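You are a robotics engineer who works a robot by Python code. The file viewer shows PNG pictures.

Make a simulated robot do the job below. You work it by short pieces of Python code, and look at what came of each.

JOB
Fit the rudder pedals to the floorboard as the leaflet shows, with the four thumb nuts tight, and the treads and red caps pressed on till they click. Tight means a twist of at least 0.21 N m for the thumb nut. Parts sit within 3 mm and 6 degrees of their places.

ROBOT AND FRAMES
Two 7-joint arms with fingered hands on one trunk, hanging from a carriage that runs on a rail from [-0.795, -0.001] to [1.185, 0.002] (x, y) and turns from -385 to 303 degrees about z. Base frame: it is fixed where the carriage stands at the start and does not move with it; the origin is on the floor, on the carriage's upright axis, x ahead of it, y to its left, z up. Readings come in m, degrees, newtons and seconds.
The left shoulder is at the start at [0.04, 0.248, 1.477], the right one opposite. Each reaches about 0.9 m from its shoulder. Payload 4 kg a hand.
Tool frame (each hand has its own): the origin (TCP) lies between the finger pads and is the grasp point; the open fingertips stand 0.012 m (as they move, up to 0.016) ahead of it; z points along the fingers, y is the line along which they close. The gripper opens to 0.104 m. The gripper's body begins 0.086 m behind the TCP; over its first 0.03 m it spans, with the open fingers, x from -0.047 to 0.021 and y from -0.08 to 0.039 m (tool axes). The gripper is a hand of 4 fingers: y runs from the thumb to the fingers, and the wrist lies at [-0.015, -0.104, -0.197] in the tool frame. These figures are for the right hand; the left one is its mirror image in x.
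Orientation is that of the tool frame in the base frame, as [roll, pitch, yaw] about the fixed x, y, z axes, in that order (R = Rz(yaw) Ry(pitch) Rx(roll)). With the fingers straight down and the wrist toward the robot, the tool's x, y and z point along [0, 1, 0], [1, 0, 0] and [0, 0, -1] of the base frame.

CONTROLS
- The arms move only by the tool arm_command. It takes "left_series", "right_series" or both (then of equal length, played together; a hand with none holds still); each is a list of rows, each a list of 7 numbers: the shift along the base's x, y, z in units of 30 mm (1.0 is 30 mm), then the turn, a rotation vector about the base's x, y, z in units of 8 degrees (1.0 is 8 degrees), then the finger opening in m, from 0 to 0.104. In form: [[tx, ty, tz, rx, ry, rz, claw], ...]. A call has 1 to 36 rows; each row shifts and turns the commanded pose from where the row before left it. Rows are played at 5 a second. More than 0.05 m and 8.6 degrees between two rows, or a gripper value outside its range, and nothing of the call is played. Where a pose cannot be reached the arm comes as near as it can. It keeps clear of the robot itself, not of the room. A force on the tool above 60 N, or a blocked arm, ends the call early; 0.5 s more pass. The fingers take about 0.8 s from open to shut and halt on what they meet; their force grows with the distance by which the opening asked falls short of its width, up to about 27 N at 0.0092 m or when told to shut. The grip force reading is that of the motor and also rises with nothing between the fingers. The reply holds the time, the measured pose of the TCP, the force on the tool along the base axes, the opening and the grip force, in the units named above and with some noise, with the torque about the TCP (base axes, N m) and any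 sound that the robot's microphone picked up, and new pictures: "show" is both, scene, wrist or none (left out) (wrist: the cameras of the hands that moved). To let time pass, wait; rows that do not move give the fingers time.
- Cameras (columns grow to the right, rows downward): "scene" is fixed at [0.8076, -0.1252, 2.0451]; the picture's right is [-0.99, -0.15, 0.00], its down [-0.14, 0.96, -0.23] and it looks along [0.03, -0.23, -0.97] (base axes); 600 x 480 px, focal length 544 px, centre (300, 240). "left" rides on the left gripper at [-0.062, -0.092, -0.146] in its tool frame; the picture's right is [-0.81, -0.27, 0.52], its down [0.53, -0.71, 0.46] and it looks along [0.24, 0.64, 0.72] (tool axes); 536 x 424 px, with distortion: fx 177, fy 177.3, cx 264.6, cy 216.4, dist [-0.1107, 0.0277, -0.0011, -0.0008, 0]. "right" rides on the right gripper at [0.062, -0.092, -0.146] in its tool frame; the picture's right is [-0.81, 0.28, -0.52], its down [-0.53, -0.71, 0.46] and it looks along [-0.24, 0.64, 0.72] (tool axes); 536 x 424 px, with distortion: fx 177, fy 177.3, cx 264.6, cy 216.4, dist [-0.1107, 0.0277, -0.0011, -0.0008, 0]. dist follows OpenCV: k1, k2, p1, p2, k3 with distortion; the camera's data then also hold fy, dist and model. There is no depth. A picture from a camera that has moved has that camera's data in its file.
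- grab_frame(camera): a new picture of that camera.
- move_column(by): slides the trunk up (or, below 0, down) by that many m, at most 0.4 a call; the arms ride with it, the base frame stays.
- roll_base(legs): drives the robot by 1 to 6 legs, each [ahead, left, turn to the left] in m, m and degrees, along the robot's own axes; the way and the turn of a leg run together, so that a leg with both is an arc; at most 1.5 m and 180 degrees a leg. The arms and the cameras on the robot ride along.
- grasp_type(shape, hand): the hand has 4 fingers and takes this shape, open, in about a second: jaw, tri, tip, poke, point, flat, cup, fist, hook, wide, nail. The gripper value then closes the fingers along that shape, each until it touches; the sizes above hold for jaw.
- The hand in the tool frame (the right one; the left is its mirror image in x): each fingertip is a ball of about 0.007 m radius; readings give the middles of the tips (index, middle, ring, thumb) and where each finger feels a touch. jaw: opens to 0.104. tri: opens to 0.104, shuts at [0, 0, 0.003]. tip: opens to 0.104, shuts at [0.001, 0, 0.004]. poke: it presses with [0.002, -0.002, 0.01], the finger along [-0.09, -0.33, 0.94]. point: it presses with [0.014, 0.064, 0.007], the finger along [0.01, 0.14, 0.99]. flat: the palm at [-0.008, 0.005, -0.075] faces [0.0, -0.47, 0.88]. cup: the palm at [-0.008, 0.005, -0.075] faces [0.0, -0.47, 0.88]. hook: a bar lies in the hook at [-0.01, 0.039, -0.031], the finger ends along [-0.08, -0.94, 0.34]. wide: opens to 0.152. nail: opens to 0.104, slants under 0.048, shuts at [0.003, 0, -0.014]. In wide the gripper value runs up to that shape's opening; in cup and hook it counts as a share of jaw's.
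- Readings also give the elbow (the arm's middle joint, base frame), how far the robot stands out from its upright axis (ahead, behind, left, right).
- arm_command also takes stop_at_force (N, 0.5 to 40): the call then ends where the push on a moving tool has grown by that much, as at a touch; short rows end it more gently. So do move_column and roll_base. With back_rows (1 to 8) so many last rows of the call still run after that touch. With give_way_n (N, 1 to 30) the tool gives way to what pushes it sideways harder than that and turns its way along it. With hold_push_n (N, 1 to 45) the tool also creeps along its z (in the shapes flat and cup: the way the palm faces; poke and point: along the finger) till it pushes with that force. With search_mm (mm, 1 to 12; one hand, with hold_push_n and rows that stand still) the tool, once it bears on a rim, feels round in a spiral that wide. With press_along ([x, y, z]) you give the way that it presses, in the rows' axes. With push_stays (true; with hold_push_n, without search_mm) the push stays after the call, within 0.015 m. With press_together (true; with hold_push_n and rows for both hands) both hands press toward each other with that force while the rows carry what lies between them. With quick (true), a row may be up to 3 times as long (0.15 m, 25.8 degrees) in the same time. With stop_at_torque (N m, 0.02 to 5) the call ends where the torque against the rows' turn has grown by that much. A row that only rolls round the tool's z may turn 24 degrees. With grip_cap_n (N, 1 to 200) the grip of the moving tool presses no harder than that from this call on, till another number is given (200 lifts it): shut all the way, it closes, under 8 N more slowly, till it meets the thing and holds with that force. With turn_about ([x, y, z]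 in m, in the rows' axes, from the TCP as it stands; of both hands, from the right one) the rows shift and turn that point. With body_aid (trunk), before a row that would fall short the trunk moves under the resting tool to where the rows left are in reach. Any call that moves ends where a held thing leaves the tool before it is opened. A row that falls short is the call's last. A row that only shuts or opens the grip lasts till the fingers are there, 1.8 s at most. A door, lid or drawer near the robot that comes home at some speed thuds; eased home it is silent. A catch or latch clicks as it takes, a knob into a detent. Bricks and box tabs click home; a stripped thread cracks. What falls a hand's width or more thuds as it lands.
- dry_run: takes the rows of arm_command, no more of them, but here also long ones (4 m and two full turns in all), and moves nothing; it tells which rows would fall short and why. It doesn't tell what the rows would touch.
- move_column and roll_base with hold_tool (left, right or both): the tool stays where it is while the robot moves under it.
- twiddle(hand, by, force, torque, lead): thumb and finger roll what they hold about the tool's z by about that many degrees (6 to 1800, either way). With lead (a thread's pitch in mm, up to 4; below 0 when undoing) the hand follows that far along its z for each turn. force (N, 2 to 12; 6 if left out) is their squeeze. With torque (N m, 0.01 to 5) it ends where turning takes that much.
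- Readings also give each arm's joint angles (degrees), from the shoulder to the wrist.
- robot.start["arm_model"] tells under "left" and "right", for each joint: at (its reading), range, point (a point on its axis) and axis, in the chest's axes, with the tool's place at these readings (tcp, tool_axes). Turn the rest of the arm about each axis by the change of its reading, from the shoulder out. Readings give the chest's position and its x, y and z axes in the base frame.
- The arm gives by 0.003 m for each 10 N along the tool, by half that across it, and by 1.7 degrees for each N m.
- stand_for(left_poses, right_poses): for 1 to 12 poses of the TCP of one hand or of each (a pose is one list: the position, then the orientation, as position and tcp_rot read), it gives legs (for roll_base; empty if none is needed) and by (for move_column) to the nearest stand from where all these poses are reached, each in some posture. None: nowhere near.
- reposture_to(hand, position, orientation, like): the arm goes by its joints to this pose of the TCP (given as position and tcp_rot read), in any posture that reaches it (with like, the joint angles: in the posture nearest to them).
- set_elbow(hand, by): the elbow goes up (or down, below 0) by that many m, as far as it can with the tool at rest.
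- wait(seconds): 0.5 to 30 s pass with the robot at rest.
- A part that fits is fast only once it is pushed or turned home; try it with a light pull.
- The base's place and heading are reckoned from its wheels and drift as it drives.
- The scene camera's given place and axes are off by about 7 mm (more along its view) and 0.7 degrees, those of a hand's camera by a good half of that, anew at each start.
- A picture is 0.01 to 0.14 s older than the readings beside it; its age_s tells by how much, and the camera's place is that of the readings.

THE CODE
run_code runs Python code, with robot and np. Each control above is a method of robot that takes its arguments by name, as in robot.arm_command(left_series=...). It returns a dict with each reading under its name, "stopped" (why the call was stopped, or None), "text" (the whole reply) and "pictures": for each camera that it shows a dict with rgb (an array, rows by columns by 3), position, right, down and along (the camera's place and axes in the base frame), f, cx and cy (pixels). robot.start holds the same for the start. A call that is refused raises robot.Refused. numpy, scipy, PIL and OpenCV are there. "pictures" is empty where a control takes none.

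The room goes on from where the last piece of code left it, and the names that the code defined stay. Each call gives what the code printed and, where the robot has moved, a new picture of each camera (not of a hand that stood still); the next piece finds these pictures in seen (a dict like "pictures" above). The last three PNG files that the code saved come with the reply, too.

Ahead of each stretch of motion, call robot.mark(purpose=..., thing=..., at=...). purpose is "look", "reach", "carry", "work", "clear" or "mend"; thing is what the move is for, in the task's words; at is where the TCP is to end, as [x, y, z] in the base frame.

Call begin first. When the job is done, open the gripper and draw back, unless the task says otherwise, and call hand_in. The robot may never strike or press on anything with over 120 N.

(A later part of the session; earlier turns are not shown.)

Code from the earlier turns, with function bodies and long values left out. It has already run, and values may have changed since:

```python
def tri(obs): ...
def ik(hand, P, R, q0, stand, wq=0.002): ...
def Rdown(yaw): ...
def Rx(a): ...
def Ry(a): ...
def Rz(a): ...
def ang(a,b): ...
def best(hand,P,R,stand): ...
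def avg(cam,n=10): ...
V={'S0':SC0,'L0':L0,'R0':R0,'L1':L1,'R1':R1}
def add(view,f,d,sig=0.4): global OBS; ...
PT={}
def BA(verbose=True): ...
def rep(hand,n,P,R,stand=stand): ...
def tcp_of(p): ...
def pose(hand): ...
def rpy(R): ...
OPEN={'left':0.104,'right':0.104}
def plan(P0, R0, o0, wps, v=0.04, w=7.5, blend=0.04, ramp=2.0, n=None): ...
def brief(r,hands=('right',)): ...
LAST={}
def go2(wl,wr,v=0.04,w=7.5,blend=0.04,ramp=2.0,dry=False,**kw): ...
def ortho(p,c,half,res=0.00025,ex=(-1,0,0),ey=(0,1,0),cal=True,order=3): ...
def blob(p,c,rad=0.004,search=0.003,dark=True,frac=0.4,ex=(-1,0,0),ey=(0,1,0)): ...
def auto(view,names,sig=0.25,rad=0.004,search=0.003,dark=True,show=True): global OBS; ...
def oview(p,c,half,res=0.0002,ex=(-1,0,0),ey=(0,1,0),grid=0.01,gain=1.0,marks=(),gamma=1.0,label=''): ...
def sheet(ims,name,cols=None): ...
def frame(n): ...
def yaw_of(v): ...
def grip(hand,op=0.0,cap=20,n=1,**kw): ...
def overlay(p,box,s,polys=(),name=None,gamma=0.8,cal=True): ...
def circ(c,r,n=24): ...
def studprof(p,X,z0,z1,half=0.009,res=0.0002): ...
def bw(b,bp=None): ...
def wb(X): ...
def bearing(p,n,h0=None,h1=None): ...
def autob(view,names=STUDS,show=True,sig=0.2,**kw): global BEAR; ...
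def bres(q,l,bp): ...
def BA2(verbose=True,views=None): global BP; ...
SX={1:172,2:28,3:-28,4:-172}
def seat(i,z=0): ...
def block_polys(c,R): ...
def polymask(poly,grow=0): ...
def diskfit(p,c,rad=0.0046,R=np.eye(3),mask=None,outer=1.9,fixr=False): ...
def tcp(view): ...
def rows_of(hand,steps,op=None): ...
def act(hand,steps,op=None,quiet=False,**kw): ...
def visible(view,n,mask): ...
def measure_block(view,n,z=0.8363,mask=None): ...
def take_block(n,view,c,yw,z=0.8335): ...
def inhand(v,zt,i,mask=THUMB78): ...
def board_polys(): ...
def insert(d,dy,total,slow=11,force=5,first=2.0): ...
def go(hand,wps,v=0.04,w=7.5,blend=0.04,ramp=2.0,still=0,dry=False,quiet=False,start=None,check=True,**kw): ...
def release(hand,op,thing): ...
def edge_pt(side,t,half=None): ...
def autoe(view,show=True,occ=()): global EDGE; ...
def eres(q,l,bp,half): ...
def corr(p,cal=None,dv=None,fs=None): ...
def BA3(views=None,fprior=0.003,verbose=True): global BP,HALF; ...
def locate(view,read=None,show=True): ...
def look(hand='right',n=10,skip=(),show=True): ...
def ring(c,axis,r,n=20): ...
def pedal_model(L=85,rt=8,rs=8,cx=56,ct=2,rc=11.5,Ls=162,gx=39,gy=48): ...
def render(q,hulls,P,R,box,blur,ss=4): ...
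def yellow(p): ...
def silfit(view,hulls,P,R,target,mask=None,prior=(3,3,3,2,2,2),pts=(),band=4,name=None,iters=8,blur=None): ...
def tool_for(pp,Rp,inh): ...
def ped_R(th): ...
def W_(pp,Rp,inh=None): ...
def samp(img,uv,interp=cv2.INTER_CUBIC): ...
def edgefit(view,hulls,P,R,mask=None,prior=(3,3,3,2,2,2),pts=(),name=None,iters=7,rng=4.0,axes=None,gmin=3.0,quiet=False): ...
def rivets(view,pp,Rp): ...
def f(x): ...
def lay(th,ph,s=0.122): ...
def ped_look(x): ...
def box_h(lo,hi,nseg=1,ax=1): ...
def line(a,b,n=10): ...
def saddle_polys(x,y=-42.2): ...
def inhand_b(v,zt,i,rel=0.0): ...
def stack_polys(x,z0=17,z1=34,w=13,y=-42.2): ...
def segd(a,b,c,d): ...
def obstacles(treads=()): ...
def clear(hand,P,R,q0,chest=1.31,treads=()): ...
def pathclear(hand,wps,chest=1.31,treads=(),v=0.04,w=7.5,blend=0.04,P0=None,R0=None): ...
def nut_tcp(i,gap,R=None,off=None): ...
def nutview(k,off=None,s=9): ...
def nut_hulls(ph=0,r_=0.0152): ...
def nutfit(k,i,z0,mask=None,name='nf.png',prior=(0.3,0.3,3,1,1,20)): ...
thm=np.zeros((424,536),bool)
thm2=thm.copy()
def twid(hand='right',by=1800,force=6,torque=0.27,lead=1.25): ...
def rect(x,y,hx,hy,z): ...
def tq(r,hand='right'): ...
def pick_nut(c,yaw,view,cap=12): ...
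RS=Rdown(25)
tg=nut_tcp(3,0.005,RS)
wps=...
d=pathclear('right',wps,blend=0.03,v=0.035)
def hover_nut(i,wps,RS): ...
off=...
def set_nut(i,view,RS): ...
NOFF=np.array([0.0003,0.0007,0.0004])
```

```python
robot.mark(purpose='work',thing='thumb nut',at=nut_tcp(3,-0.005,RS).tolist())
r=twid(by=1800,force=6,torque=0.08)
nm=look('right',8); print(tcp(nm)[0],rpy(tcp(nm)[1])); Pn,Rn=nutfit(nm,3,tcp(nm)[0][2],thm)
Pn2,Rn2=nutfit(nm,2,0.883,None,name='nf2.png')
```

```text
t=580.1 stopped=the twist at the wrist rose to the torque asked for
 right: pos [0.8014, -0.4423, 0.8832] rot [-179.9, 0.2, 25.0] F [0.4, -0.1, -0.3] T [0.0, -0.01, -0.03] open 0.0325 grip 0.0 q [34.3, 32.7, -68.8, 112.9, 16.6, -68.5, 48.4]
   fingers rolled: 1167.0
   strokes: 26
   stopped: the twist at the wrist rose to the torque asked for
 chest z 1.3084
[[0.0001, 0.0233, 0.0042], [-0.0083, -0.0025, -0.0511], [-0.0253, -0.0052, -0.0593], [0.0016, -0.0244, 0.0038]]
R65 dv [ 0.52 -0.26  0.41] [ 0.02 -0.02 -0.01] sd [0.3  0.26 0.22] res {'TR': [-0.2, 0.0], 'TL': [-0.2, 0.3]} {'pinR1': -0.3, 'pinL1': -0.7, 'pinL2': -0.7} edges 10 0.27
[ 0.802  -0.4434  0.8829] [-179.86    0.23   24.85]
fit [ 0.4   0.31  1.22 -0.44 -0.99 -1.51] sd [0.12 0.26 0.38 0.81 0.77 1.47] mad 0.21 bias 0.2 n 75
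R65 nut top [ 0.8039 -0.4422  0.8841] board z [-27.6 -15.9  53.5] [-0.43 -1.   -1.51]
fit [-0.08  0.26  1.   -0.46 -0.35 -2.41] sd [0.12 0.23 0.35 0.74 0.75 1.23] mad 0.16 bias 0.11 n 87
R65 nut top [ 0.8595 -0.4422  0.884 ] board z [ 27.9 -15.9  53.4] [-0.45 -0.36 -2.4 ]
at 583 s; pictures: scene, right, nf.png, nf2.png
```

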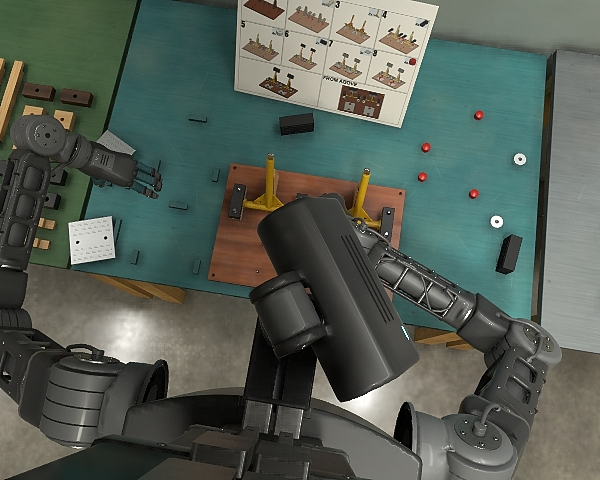

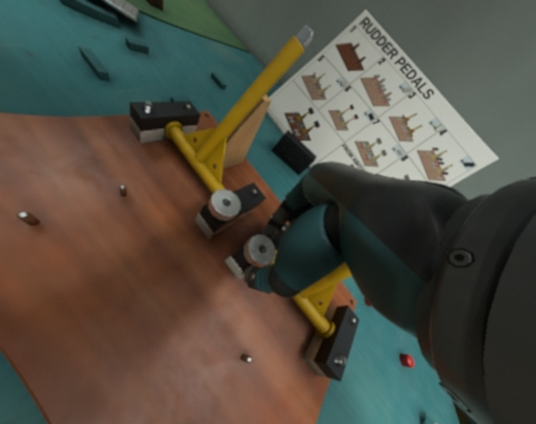

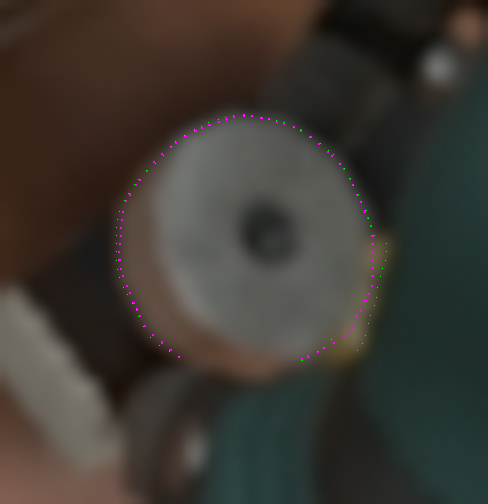

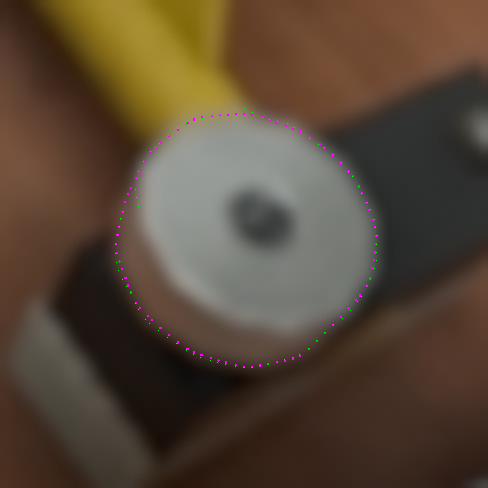

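```python
def torque_now(i,n=3):
    Ts=[];Fs=[]
    for j in range(n):
        r=robot.wait(seconds=0.5); LAST['r']=r; Ts.append(r['right_torque'][2]); Fs.append(r['right_mean force'])
    F=np.mean(Fs,0); d=np.array(r['right_position'])-PT['s%df'%i]; T=np.mean(Ts)+d[0]*F[1]-d[1]*F[0]
    print('torque about stud %.3f'%T,Ts,F.round(1),'off',(d[:2]*1000).round(1),'yaw',r['right_tcp_rot'][2],'grip',r['right_gripper_force'],r.get('right_touch')); return T
def tighten(i,view,rows=16,lim=0.27):
    P,R=tcp(view); d=(PT['s%df'%i]+[0.0002,0.0001,0]+R[:,1]*0.0003-P)*1000
    robot.mark(purpose='work',thing='thumb nut',at=[float(PT['s%df'%i][0]),float(PT['s%df'%i][1]),float(P[2])])
    rws=rows_of('right',[(d[0],d[1],0)],OPEN['right'])+[[0,0,0,0,0,0,0.0]]*3
    r=robot.arm_command(right_series=rws,grip_cap_n=24); OPEN['right']=0.0; LAST['r']=r; brief(r)
    r=act('right',[(0,0,0,0,0,-2)]*rows,stop_at_torque=lim)
    return torque_now(i)
T=tighten(3,'R65')
```

```text
t=585.6 stopped=None
 right: pos [0.8036, -0.4411, 0.8819] rot [-179.9, 0.2, 25.1] F [1.0, 0.1, 0.5] T [-0.01, -0.04, 0.1] open 0.0226 grip 23.9 q [34.3, 32.4, -68.9, 112.7, 16.6, -68.5, 48.3]
   left_mean force: [0.11, -0.14, 0.01]
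   right_mean force: [0.02, -0.22, -0.02]
   right_touch: [[-0.0001, 0.0158, 0.0033], -, -, [0.0003, -0.0147, 0.0034]]
   right joints allow a turn about the tool's z of: [80.0, -220.0]
 chest z 1.3084
t=591.0 stopped=None
 right: pos [0.8079, -0.4424, 0.8817] rot [179.8, -0.2, -6.5] F [9.0, -2.0, 1.3] T [-0.02, -0.05, 0.24] open 0.0214 grip 23.5 q [29.0, 21.8, -66.4, 109.8, -0.4, -90.1, 73.1]
   right_touch: [[-0.002, 0.0156, 0.0039], -, -, [0.0007, -0.0124, 0.0023]]
   right joints allow a turn about the tool's z of: [50.0, -250.0]
 chest z 1.3079
torque about stud 0.200 [0.27, 0.16, 0.2] [ 8.5 -1.8 -0.1] off [4.7 0.2] yaw -6.6 grip 23.8 [[-0.0017, 0.0149, 0.0035], None, None, [0.0003, -0.0117, 0.0023]]
at 594 s; pictures: scene, right
```

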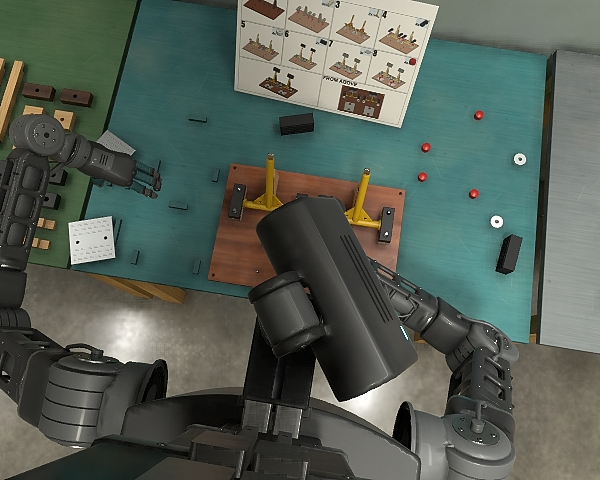

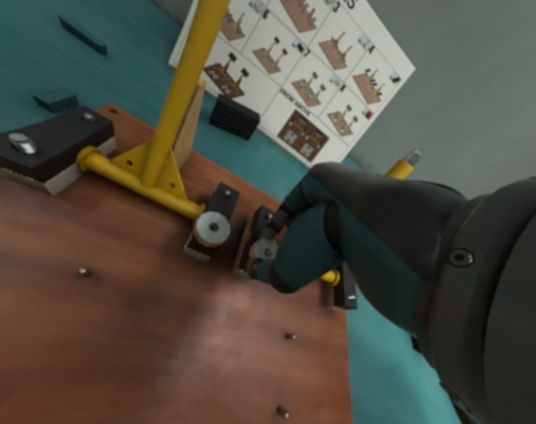

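```python
r=LAST['r']; print(r['right_fingertips'],r['right_touch'])
nm=look('right',10); print(tcp(nm)[0],rpy(tcp(nm)[1]))
ims=[]
for k,i in (('R65',3),(nm,3),('R57',2),('R58',2),('R60',2),('R65',2),(nm,2)):
    c=np.r_[PT['s%df'%i][:2],0.8838]
    ims.append(oview(V[k],c,0.02,0.0001,gain=1.7,marks=[c],label=k+' seat%d'%i,grid=1))
sheet(ims,'sh.png',4)
```

```text
[[0.0, 0.0176, 0.0036], [-0.0078, -0.0021, -0.059], [-0.0253, -0.0046, -0.0651], [0.0011, -0.0173, 0.0025]] [[-0.0017, 0.0149, 0.0035], None, None, [0.0003, -0.0117, 0.0023]]
R66 dv [ 0.79  0.29 -0.08] [-0.02 -0.05 -0.01] sd [0.39 0.3  0.2 ] res {'TL': [0.1, -0.0]} {'pinR1': -0.5} edges 12 0.12
[ 0.809  -0.4429  0.883 ] [179.78  -0.12  -6.56]
at 599 s; pictures: sh.png
```

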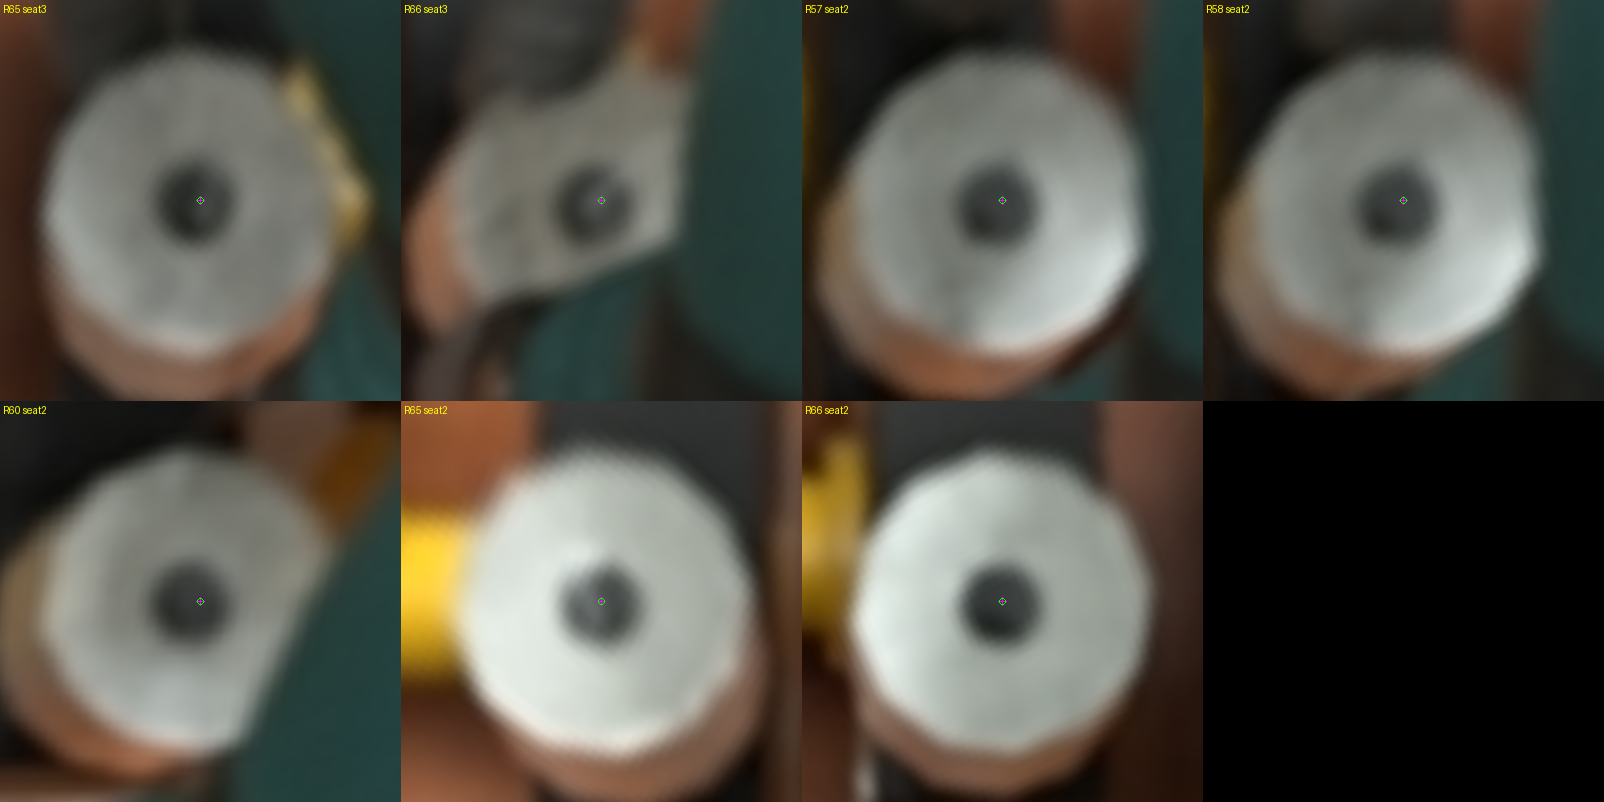

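```python
st=PT['s3f']; tg=np.array([st[0]+0.0005,st[1],0.8825])
robot.mark(purpose='work',thing='thumb nut',at=tg.tolist())
r=robot.grasp_type(shape='tri',hand='right'); LAST['r']=r; OPEN['right']=0.104; brief(r); print(r['right_fingertips'])
# back to the commanded start of the twist: turn 30 deg the other way about the commanded point
r=act('right',[(0,0,0,0,0,a) for a in (3,7,8,7,5,2)],op=0.046); print(r['right_fingertips'])
nm=look('right',8); print(tcp(nm)[0],rpy(tcp(nm)[1])); Pn,Rn=nutfit(nm,3,0.8838,thm)
```

```text
t=600.5 stopped=None
 right: pos [0.8036, -0.4401, 0.8836] rot [179.7, 0.4, -7.1] F [-2.0, 6.9, 5.4] T [-0.16, 0.01, -0.11] open 0.0923 grip 0.0 q [28.9, 22.0, -66.3, 110.2, -0.7, -90.9, 73.4]
   right_touch: [[0.0071, 0.0506, 0.0123], -, -, -]
 chest z 1.3081
[[0.0067, 0.0459, 0.0065], [-0.0091, 0.0556, 0.0045], [-0.0251, -0.0066, -0.0559], [0.001, -0.0566, 0.0028]]
t=602.4 stopped=None
 right: pos [0.803, -0.4419, 0.8819] rot [179.8, 0.3, 25.1] F [-0.5, -0.4, 0.5] T [0.02, 0.03, 0.01] open 0.0459 grip 0.0 q [34.2, 32.5, -68.9, 113.0, 16.0, -68.5, 48.5]
   right joints allow a turn about the tool's z of: [80.0, -220.0]
 chest z 1.3085
[[0.0067, 0.0302, 0.0035], [-0.0093, 0.0304, 0.0043], [-0.0246, -0.007, -0.0553], [0.0004, -0.0319, 0.0028]]
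R67 dv [-0.12 -0.11 -0.39] [ 0.01 -0.01 -0.  ] sd [0.28 0.15 0.18] res {'TR': [-0.2, -0.2], 'TL': [0.1, 0.2]} {'pinR1': 0.2, 'pinL2': -0.2} edges 12 0.24
[ 0.8036 -0.442   0.883 ] [179.87   0.25  24.95]
fit [ 0.42  0.26 -0.47 -1.31 -0.07 -0.88] sd [0.12 0.28 0.41 0.72 0.74 1.04] mad 0.3 bias 0.26 n 69
R67 nut top [ 0.804  -0.4423  0.8833] board z [-27.6 -15.9  52.7] [-1.31 -0.08 -0.88]
at 606 s; pictures: scene, right, nf.png
```

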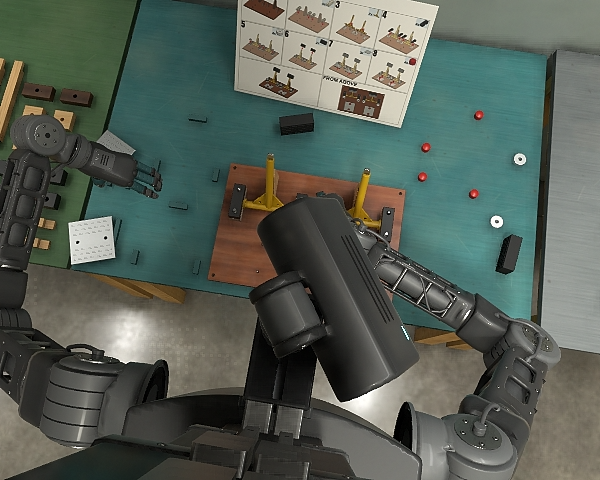

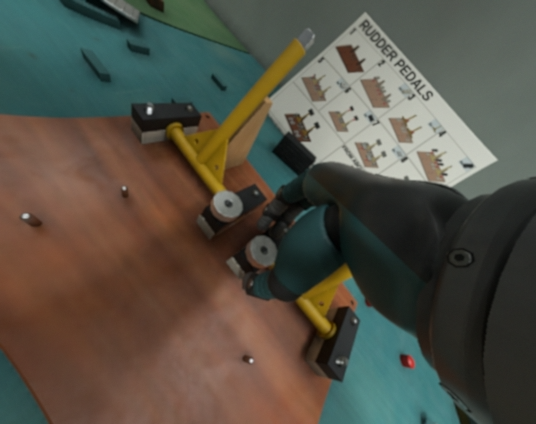

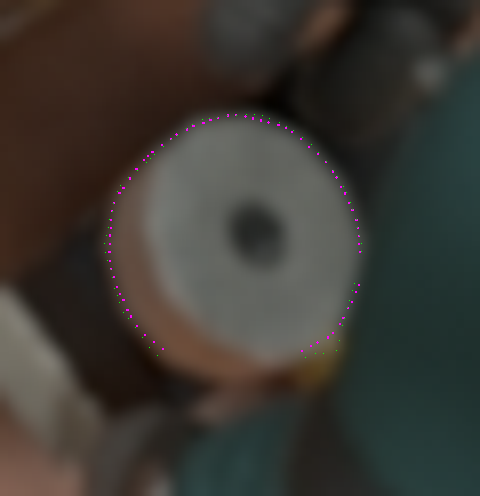

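```python
r=grip('right',0.0,26,n=3)
r=act('right',[(0,0,0,0,0,-1.5)]*12,stop_at_torque=0.28)
print(r['right_fingertips'])
T=torque_now(3,4)
```

```text
t=609.7 stopped=None
 right: pos [0.8029, -0.4419, 0.8818] rot [179.8, 0.3, 25.0] F [0.4, 0.1, 0.2] T [0.0, -0.03, -0.01] open 0.0213 grip 17.8 q [34.1, 32.5, -68.9, 113.0, 16.0, -68.5, 48.6]
   left_mean force: [-0.05, -0.04, -0.17]
   right_mean force: [0.01, -0.16, 0.09]
   right_touch: [[0.0059, 0.0145, 0.0043], [-0.006, 0.0142, 0.0033], -, [0.0003, -0.0121, 0.0041]]
   right joints allow a turn about the tool's z of: [80.0, -220.0]
 chest z 1.3085
[[0.0092, 0.017, 0.0033], [-0.0094, 0.0172, 0.004], [-0.0247, -0.0069, -0.0637], [0.0, -0.0186, 0.0028]]
t=614.5 stopped=stopped in row 12 (right hand): the torque grew by the amount asked; the commanded pose is now the measured one
 right: pos [0.8035, -0.442, 0.8814] rot [179.9, -0.1, 9.8] F [-1.3, -0.5, -0.3] T [-0.05, -0.04, 0.33] open 0.0186 grip 26.1 q [30.6, 28.0, -66.9, 112.6, 7.0, -78.6, 61.0]
   right_touch: [[0.0065, 0.0129, 0.0038], [-0.0065, 0.0122, 0.0038], -, [0.0, -0.0137, 0.002]]
   right joints allow a turn about the tool's z of: [60.0, -230.0]
   stopped in row 12 (right hand): the torque grew by the amount asked; the commanded pose is now the measured one
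 chest z 1.3085
[[0.0078, 0.0163, 0.0034], [-0.0091, 0.0157, 0.0032], [-0.0247, -0.0037, -0.0651], [-0.0008, -0.0184, 0.0027]]
torque about stud 0.285 [0.34, 0.28, 0.23, 0.29] [-2.7 -0.4  0.2] off [-0.3  0.1] yaw 9.7 grip 26.4 [[0.0073, 0.0137, 0.0042], [-0.0057, 0.0121, 0.0041], None, [0.0012, -0.0142, 0.0014]]
at 618 s; pictures: scene, right
```

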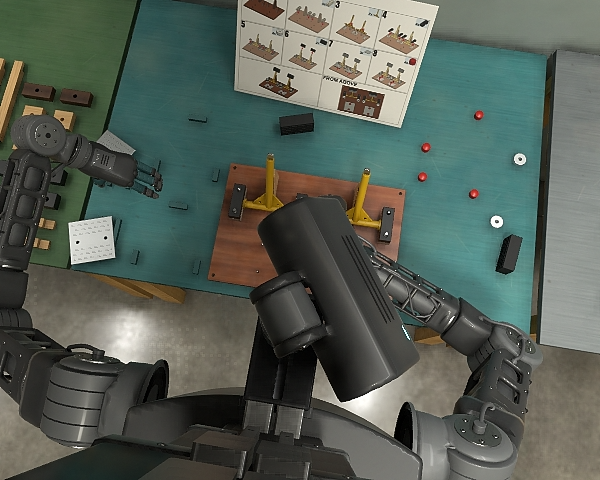

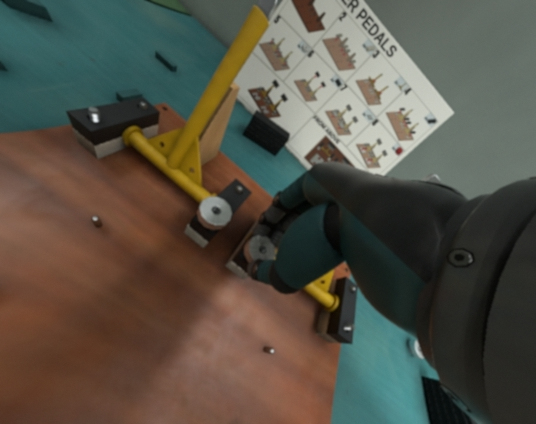

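```python
r=release('right',0.046,'thumb nut')
nm=look('right',6); Pn,Rn=nutfit(nm,3,0.8838,thm)
n3=PT['n3']; Y3=-35
P,R=pose('right')
wps=[([P[0],P[1],0.907],None,0.046),([0.775,-0.40,0.915],Rdown(5),0.046),([0.66,-0.405,0.915],Rdown(-5),0.046),([0.45,-0.51,0.905],Rdown(Y3),0.046),([n3[0]+0.003,n3[1],0.885],Rdown(Y3),0.046),([n3[0],n3[1],0.862],Rdown(Y3),0.046)]
d=pathclear('right',wps,blend=0.035)
if d>0.012:
    robot.mark(purpose='reach',thing='thumb nut',at=[float(n3[0]),float(n3[1]),0.862])
    r=go('right',wps,blend=0.035)
    r=robot.grasp_type(shape='tip',hand='right'); LAST['r']=r; OPEN['right']=0.104
    nm=look('right',10); print(tcp(nm)[0])
    Pn,Rn=edgefit(nm,nut_hulls(0,0.0150),PT['n3'],np.eye(3),None,(3,3,0.2,0.3,0.3,20),rng=2.5,name='nf2.png'); print(Pn)
    oview(V[nm],PT['n3'],0.026,0.0001,marks=[PT['n3']],label=nm).save('ov.png')
```

```text
released [0.8025, -0.4416, 0.8831] 0.0462 [-0.1, -0.2, 0.1] []
R68 dv [-0.2  -0.58  0.21] [-0.   -0.02 -0.03] sd [0.3  0.32 0.17] res {'TL': [0.5, 0.2]} {'pinR1': -0.1} edges 10 0.21
fit [0.43 0.08 0.12 0.01 0.11 6.6 ] sd [0.14 0.27 0.44 0.89 0.81 1.45] mad 0.31 bias 0.3 n 71
R68 nut top [ 0.804  -0.4424  0.8839] board z [-27.6 -16.1  53.3] [0.01 0.11 6.6 ]
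15 rows; worst (np.float64(0.032), 'fing/stemR', array([ 0.736, -0.402,  0.915])) joint margin 14
t=629.7 stopped=None
 right: pos [0.4048, -0.526, 0.8606] rot [180.0, 0.0, -35.5] F [0.5, 0.0, -0.3] T [0.0, -0.01, 0.01] open 0.0462 grip 0.1 q [20.8, 59.4, -43.1, 100.0, 21.2, -66.1, 77.2]
   right joints allow a turn about the tool's z of: [130.0, -50.0]
 chest z 1.3084
R69 dv [-0.46  0.27  0.06] [0. 0. 0.] sd [0.52 0.49 0.48] res {} {} edges 0 0.0
[ 0.4053 -0.5265  0.8609]
fit [-0.98 -1.22  0.05 -0.03 -0.04 -1.52] sd [0.18 0.12 0.2  0.29 0.3  1.22] mad 0.22 bias 0.04 n 80
[ 0.4043 -0.526   0.8342]
at 635 s; pictures: scene, right, nf.png, nf2.png, ov.png
```

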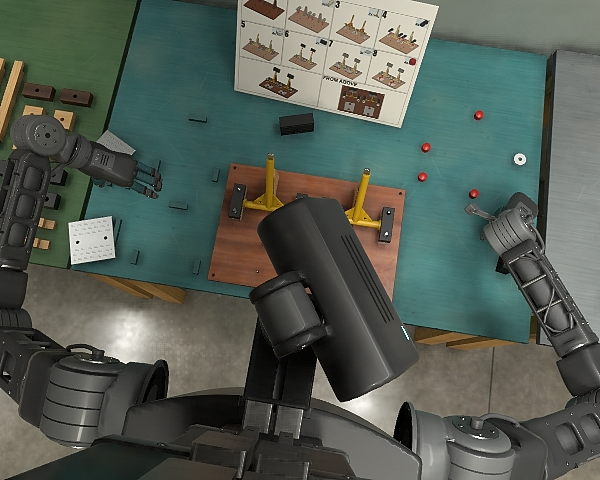

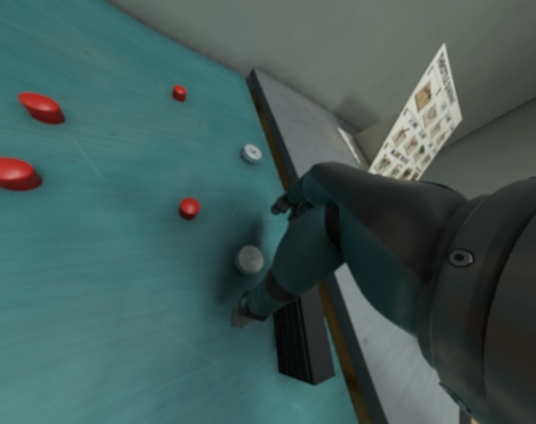

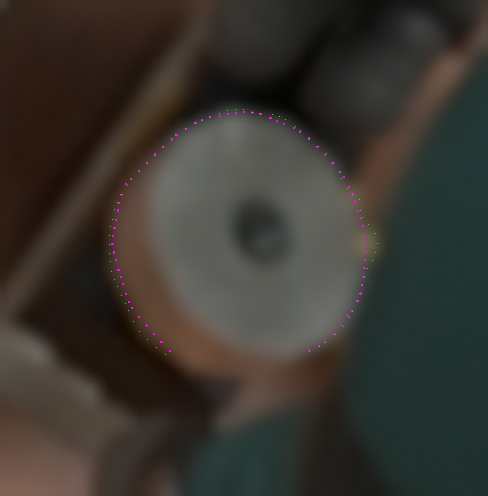

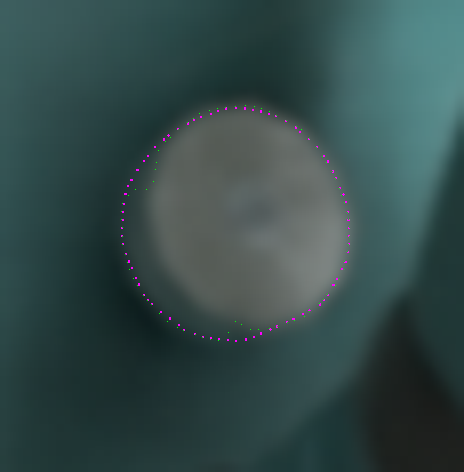

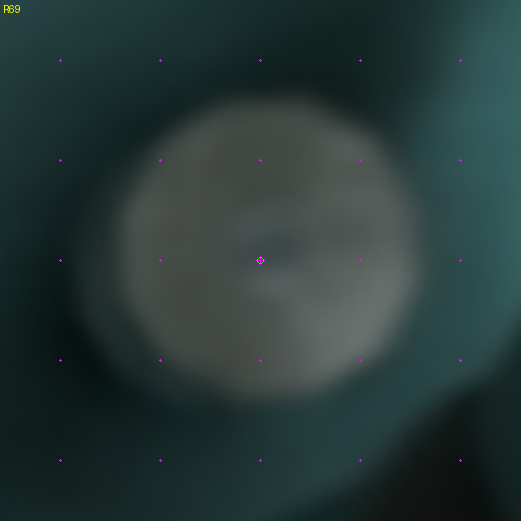

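```python
nm,off=pick_nut([0.4043,-0.5260],-44,'R69')
if abs(off[0])<0.0013 and abs(off[1])<0.003 and abs(off[2])<0.0015:
    r=grip('right',0.0,12)
    NOFF=np.array([off[0]*0.5,0.0002,off[2]]); RS=Rdown(25)
    tg=nut_tcp(1,0.005,RS)
    wps=[([0.406,-0.526,0.875],None,None),([0.47,-0.50,0.912],Rdown(-35),None),([0.66,-0.40,0.918],Rdown(-5),None),([0.985,-0.40,0.918],Rdown(22),None),([tg[0],tg[1],0.909],RS,None),(tg,RS,None)]
    d=pathclear('right',wps,blend=0.03,v=0.035)
    go('right',wps,v=0.035,blend=0.03,dry=True)
```

```text
t=638.0 stopped=None
 right: pos [0.4031, -0.5252, 0.8352] rot [180.0, -0.1, -44.1] F [0.6, 0.2, -0.5] T [0.0, -0.02, 0.0] open 0.0469 grip 0.0 q [21.5, 55.1, -44.7, 95.8, 17.3, -70.0, 84.7]
   right joints allow a turn about the tool's z of: [140.0, -60.0]
 chest z 1.3083
R70 dv [-0.75  0.41 -0.13] [0. 0. 0.] sd [0.59 0.51 0.48] res {} {} edges 0 0.0
fit [-0.55  0.47  0.15 -0.02  0.07 -2.22] sd [0.18 0.13 0.19 0.29 0.3  1.21] mad 0.3 bias 0.24 n 71
tcp [ 0.4035 -0.5254  0.8353] nut [ 0.4034 -0.5259  0.8343] in tool [0.27 0.4  0.93]
t=642.8 stopped=None
 right: pos [0.4042, -0.5255, 0.8339] rot [-179.9, -0.1, -44.1] F [0.4, -0.9, 0.5] T [-0.03, -0.02, 0.01] open 0.025 grip 11.6 q [21.5, 55.0, -44.7, 95.7, 17.2, -69.9, 84.7]
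   left_mean force: [-0.13, 0.07, 0.28]
   right_mean force: [-0.02, 0.03, 0.18]
   right_touch: [[0.001, 0.015, 0.0039], -, -, [0.001, -0.0133, 0.0029]]
   right joints allow a turn about the tool's z of: [140.0, -60.0]
 chest z 1.3083
[[0.0009, 0.019, 0.0042], [-0.0092, -0.0035, -0.0535], [-0.0252, -0.0063, -0.0607], [0.0, -0.0187, 0.0027]]
23 rows; worst (np.float64(0.035), 'fing/stemR', array([ 0.738, -0.4  ,  0.918])) joint margin 12
23 every row is in reach
right fingertips at the last pose, as now bent (base frame): [[1.013, -0.458, 0.89], [0.994, -0.442, 0.952], [0.979, -0.447, 0.959], [0.996, -0.425, 0.891]]
at 645 s; pictures: scene, right, nf.png
```

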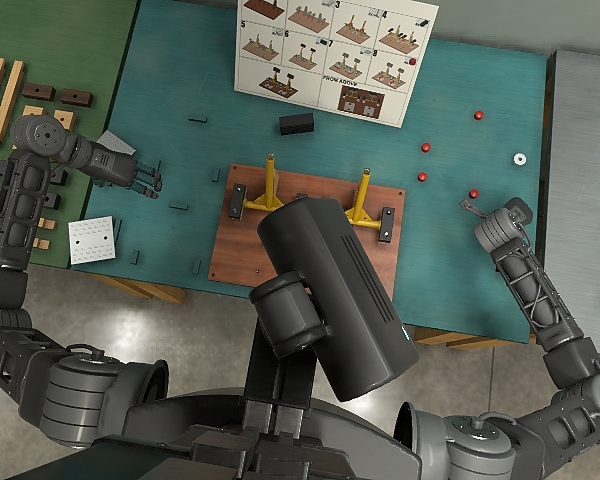

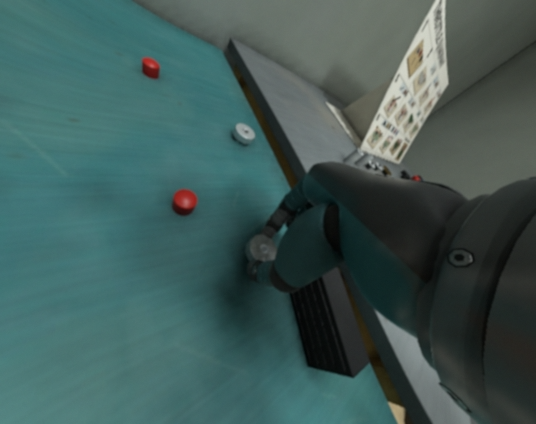

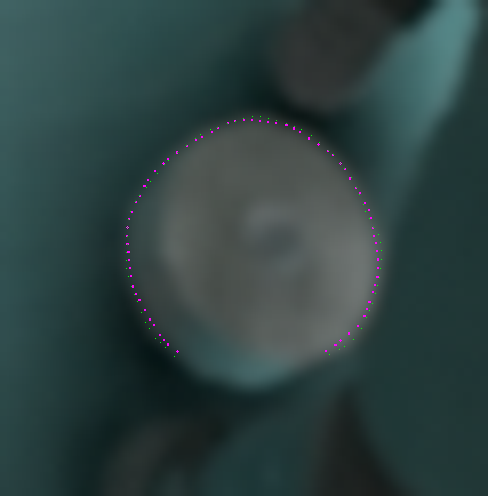

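```python
NOFF=np.array([0.0003,0.0004,0.0005])
nm,off=hover_nut(1,wps,RS)
```

```text
t=651.1 stopped=None
 right: pos [1.0047, -0.4412, 0.8943] rot [180.0, -0.3, 24.8] F [-0.6, -0.3, -0.4] T [0.01, 0.06, -0.03] open 0.0241 grip 12.0 q [39.1, -1.2, -73.6, 86.9, 8.6, -75.1, 52.7]
   right_touch: [[0.0007, 0.0151, 0.0043], -, -, [0.0019, -0.0124, 0.0033]]
   right joints allow a turn about the tool's z of: [40.0, -120.0]
 chest z 1.3084
[[0.0009, 0.019, 0.0042], [-0.0091, -0.0029, -0.0579], [-0.0249, -0.0045, -0.0654], [0.0013, -0.0175, 0.003]]
R71 dv [-1.15 -0.06  0.19] [ 0.    0.01 -0.02] sd [0.16 0.16 0.26] res {'BL': [0.1, -0.0]} {} edges 15 0.18
[ 1.0044 -0.4413  0.894 ] [ 1.0033 -0.4421  0.8941] [-180.     -0.28   24.81]
fit [ 1.14 -0.66  0.14  0.48  0.97 -5.44] sd [0.19 0.27 0.28 1.51 2.05 1.11] mad 0.21 bias 0.09 n 58
in tool [1.06 1.47 0.36] [ 0.44  0.99 -5.44]
at 655 s; pictures: scene, right, nf.png, sh.png
```

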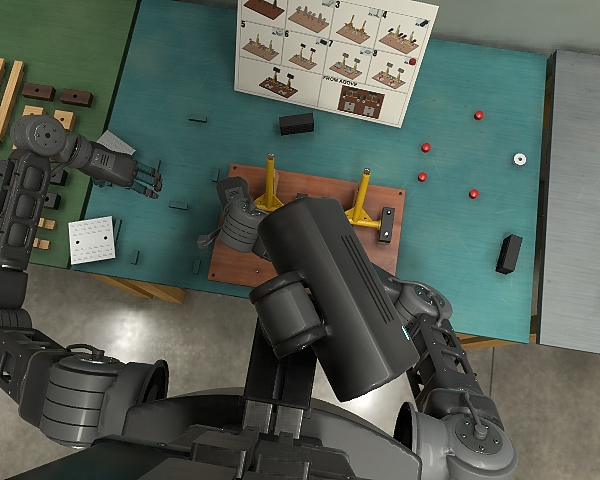

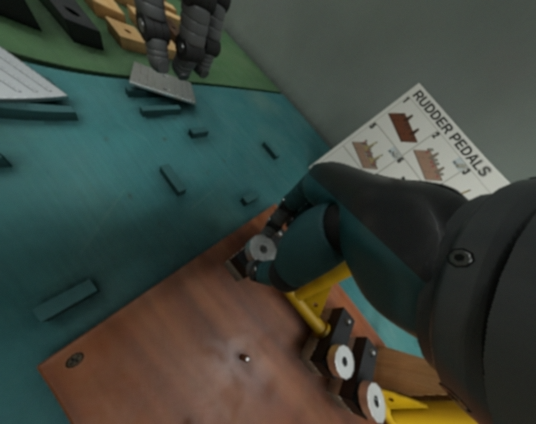

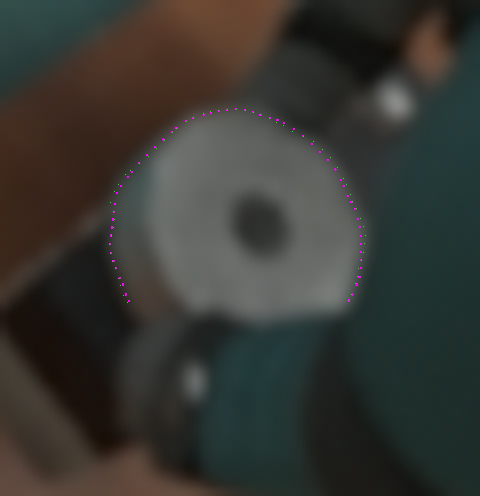

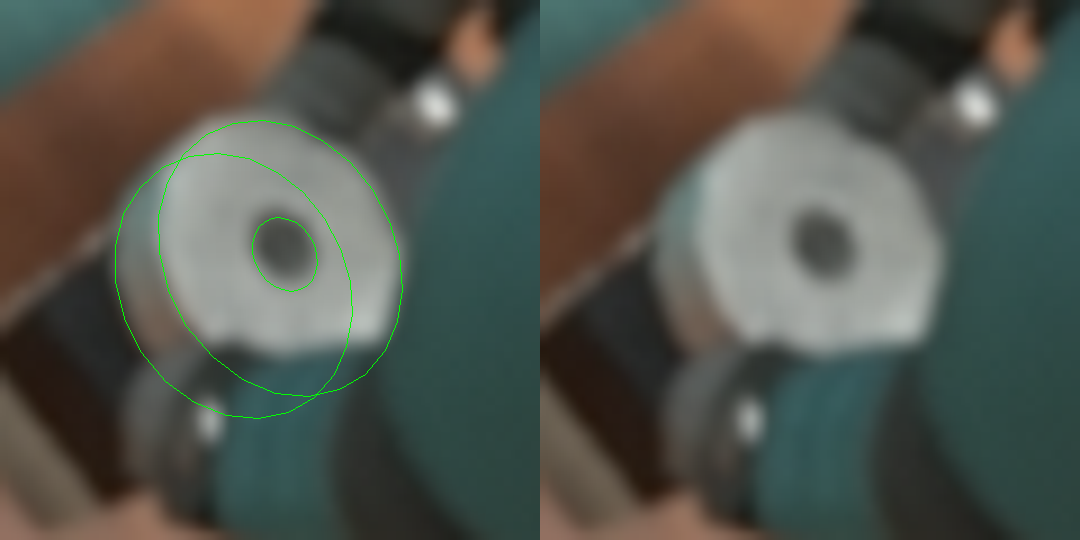

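```python
NOFF=np.array([0.0008,0.0012,0.0004])
nm,Pn,Rn,r=set_nut(1,'R71',RS)
p=dict(V[nm]); p['rgb']=np.clip(p['rgb']*2.0,0,255)
pl=[]
for i in (2,3):
    pl+=[circ(bw([SX[i],-16.2,53.3]),0.015),circ(bw([SX[i],-16.2,43.3]),0.015),circ(bw([SX[i],-16.2,36]),0.008)]
sheet([overlay(p,(300,320,400,424),8,pl),overlay(p,(300,320,400,424),8)],'sh.png')
```

```text
t=658.1 stopped=stopped in row 7 (right hand): the force on the tool changed by as much as was asked; the commanded pose now lies on the row's line, as far along as the tool got
 right: pos [1.0022, -0.4413, 0.888] rot [-180.0, 0.2, 24.8] F [0.5, -0.2, -2.0] T [0.0, -0.01, -0.03] open 0.0239 grip 12.4 q [38.8, -1.0, -73.9, 86.4, 8.2, -74.7, 52.6]
   right_touch: [[0.0015, 0.0155, 0.004], -, -, [0.0011, -0.0125, 0.0026]]
   right joints allow a turn about the tool's z of: [40.0, -120.0]
   stopped in row 7 (right hand): the force on the tool changed by as much as was asked; the commanded pose now lies on the row's line, as far along as the tool got
 chest z 1.3083
[ 1.0023 -0.4414  0.8886] [[0.0009, 0.019, 0.0042], [-0.0091, -0.0029, -0.0579], [-0.0249, -0.0045, -0.0654], [0.0013, -0.0175, 0.003]]
R72 dv [ 0.07 -0.6  -1.  ] [-0.   -0.   -0.01] sd [0.15 0.16 0.27] res {'BL': [0.0, -0.1]} {} edges 14 0.14
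[ 1.0021 -0.4416  0.8878] [-179.83    0.27   24.8 ]
fit [ 0.12  0.46  0.17 -0.33  0.37 -5.53] sd [0.22 0.31 0.41 2.01 1.98 1.21] mad 0.15 bias 0.09 n 59
R72 nut top [ 1.0036 -0.4417  0.888 ] board z [172.1 -15.7  57.4] [-0.35  0.36 -5.53]
at 661 s; pictures: scene, right, nf.png, sh.png
```

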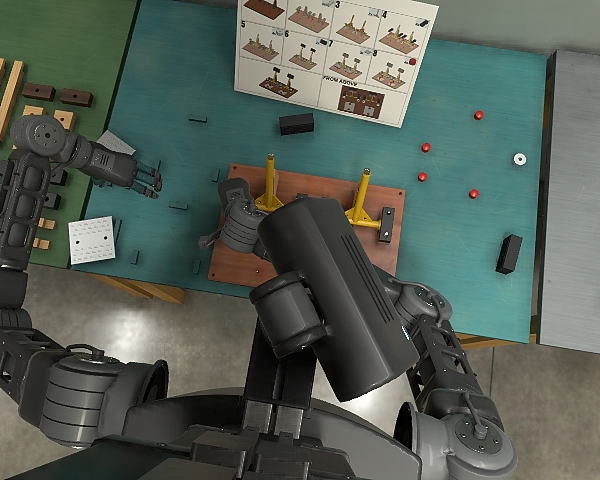

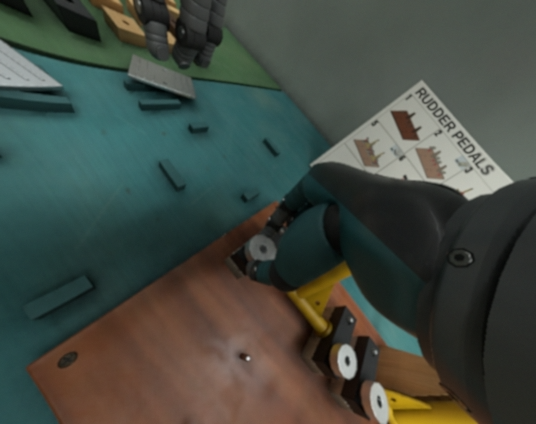

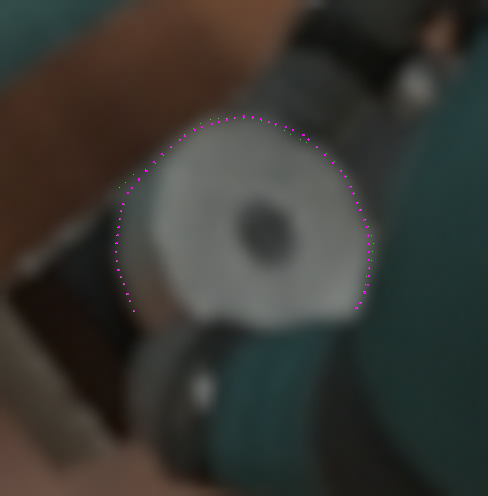

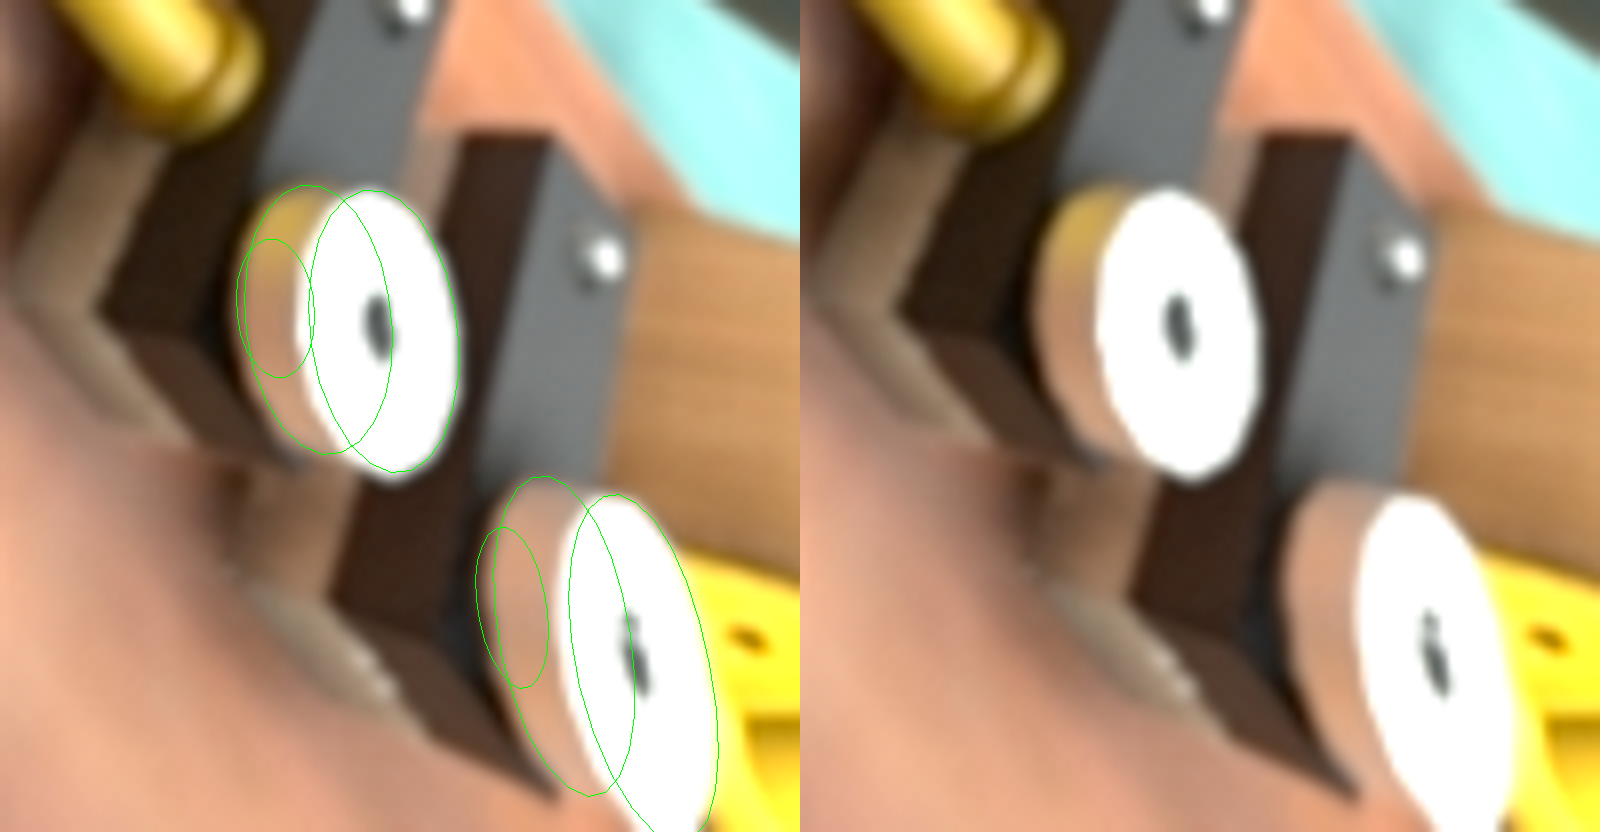

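```python
robot.mark(purpose='work',thing='thumb nut',at=nut_tcp(1,-0.004,RS).tolist())
r=twid(by=1800,force=6,torque=0.08)
nm=look('right',8); print(tcp(nm)[0],rpy(tcp(nm)[1])); Pn,Rn=nutfit(nm,1,tcp(nm)[0][2],thm)
```

```text
t=712.8 stopped=the twist at the wrist rose to the torque asked for
 right: pos [1.0013, -0.4415, 0.8846] rot [-180.0, 0.2, 24.8] F [-0.6, -0.5, -0.2] T [0.02, 0.03, 0.01] open 0.0322 grip 0.1 q [38.5, -0.9, -74.0, 86.1, 8.0, -74.3, 52.7]
   fingers rolled: 1153.0
   strokes: 26
   stopped: the twist at the wrist rose to the torque asked for
 chest z 1.3083
[[0.0003, 0.0234, 0.0036], [-0.008, -0.003, -0.0508], [-0.0252, -0.0061, -0.0595], [0.0011, -0.0229, 0.003]]
R73 dv [ 0.65 -0.8   0.17] [-0.01 -0.01 -0.01] sd [0.15 0.17 0.28] res {'BL': [-0.1, -0.2]} {} edges 13 0.14
[ 1.0014 -0.4417  0.8842] [-179.69    0.22   24.85]
fit [ 0.03  0.33 -1.02 -0.56  0.22 -0.78] sd [0.15 0.26 0.37 0.88 0.89 1.07] mad 0.31 bias 0.28 n 74
R73 nut top [ 1.0036 -0.4419  0.8832] board z [172.  -15.9  52.6] [-0.56  0.21 -0.78]
at 716 s; pictures: scene, right, nf.png
```

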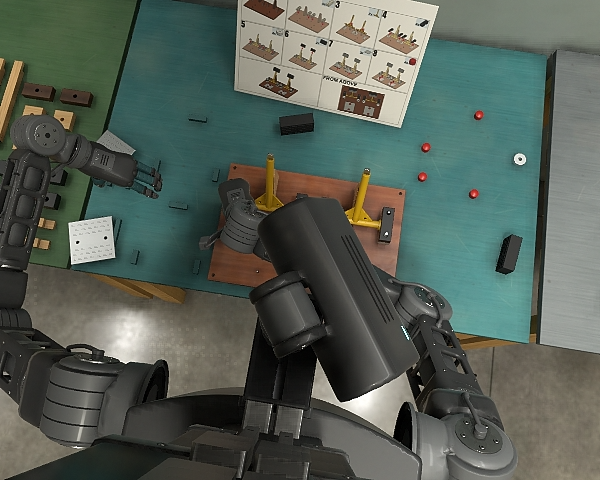

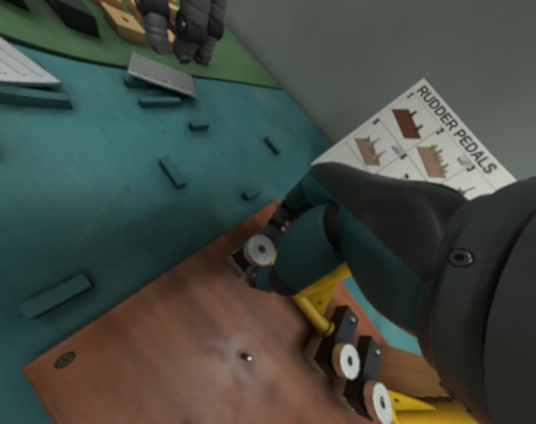

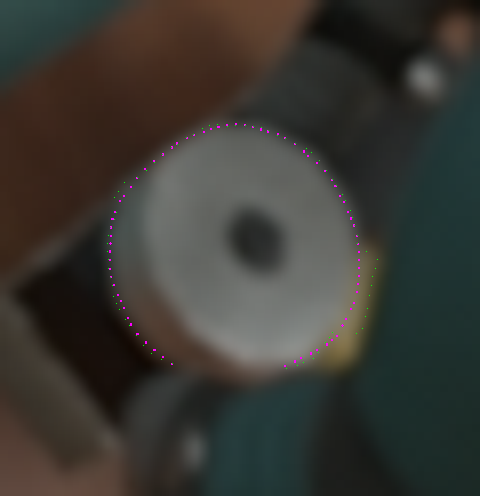

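```python
def tighten3(i,view,lim=0.28):
    P,R=tcp(view); st=PT['s%df'%i]; tg=np.array([st[0],st[1],0.8830])+R[:,0]*0.0003; d=(tg-P)*1000
    robot.mark(purpose='work',thing='thumb nut',at=tg.tolist())
    r=robot.grasp_type(shape='tri',hand='right'); LAST['r']=r; OPEN['right']=0.104; print(r['right_force'],r.get('right_touch'))
    rws=rows_of('right',[(d[0]/2,d[1]/2,d[2]/2)]*2,0.044)+[[0,0,0,0,0,0,0.0]]*4
    r=robot.arm_command(right_series=rws,grip_cap_n=26); OPEN['right']=0.0; LAST['r']=r; brief(r)
    r=act('right',[(0,0,0,0,0,-1.5)]*20,stop_at_torque=lim)
    return torque_now(i,3)
T=tighten3(1,'R73')
```

```text
[0.1, -0.6, 0.1] None
t=721.2 stopped=None
 right: pos [1.0042, -0.442, 0.8822] rot [-179.9, 0.2, 24.7] F [0.3, 0.3, 0.4] T [0.0, 0.0, -0.08] open 0.0185 grip 21.9 q [38.5, -1.4, -74.0, 85.3, 7.8, -74.0, 52.7]
   left_mean force: [-0.19, 0.1, 0.13]
   right_mean force: [0.38, -0.1, -0.04]
   right_touch: [[0.0073, 0.0113, 0.0038], [-0.007, 0.0125, 0.0037], -, [-0.0012, -0.0147, 0.0029]]
   right joints allow a turn about the tool's z of: [40.0, -120.0]
 chest z 1.3083
t=725.9 stopped=stopped in row 14 (right hand): the torque grew by the amount asked; the commanded pose is now the measured one
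 right: pos [1.0056, -0.442, 0.8823] rot [179.8, 0.1, 7.1] F [1.8, 0.0, -0.2] T [-0.02, -0.01, 0.23] open 0.0171 grip 26.5 q [49.6, -4.4, -86.8, 81.4, 12.8, -82.2, 80.2]
   right_touch: [[0.0065, 0.0101, 0.0038], [-0.0081, 0.0132, 0.0044], -, [0.0013, -0.014, 0.0029]]
   right joints allow a turn about the tool's z of: [40.0, -140.0]
   stopped in row 14 (right hand): the torque grew by the amount asked; the commanded pose is now the measured one
 chest z 1.3087
torque about stud 0.245 [0.26, 0.23, 0.25] [ 2.7 -0.4 -0.2] off [2.2 0.2] yaw 7.0 grip 26.3 [[0.0065, 0.0101, 0.0036], [-0.0075, 0.0128, 0.0037], None, [0.0013, -0.0145, 0.0029]]
at 728 s; pictures: scene, right
```

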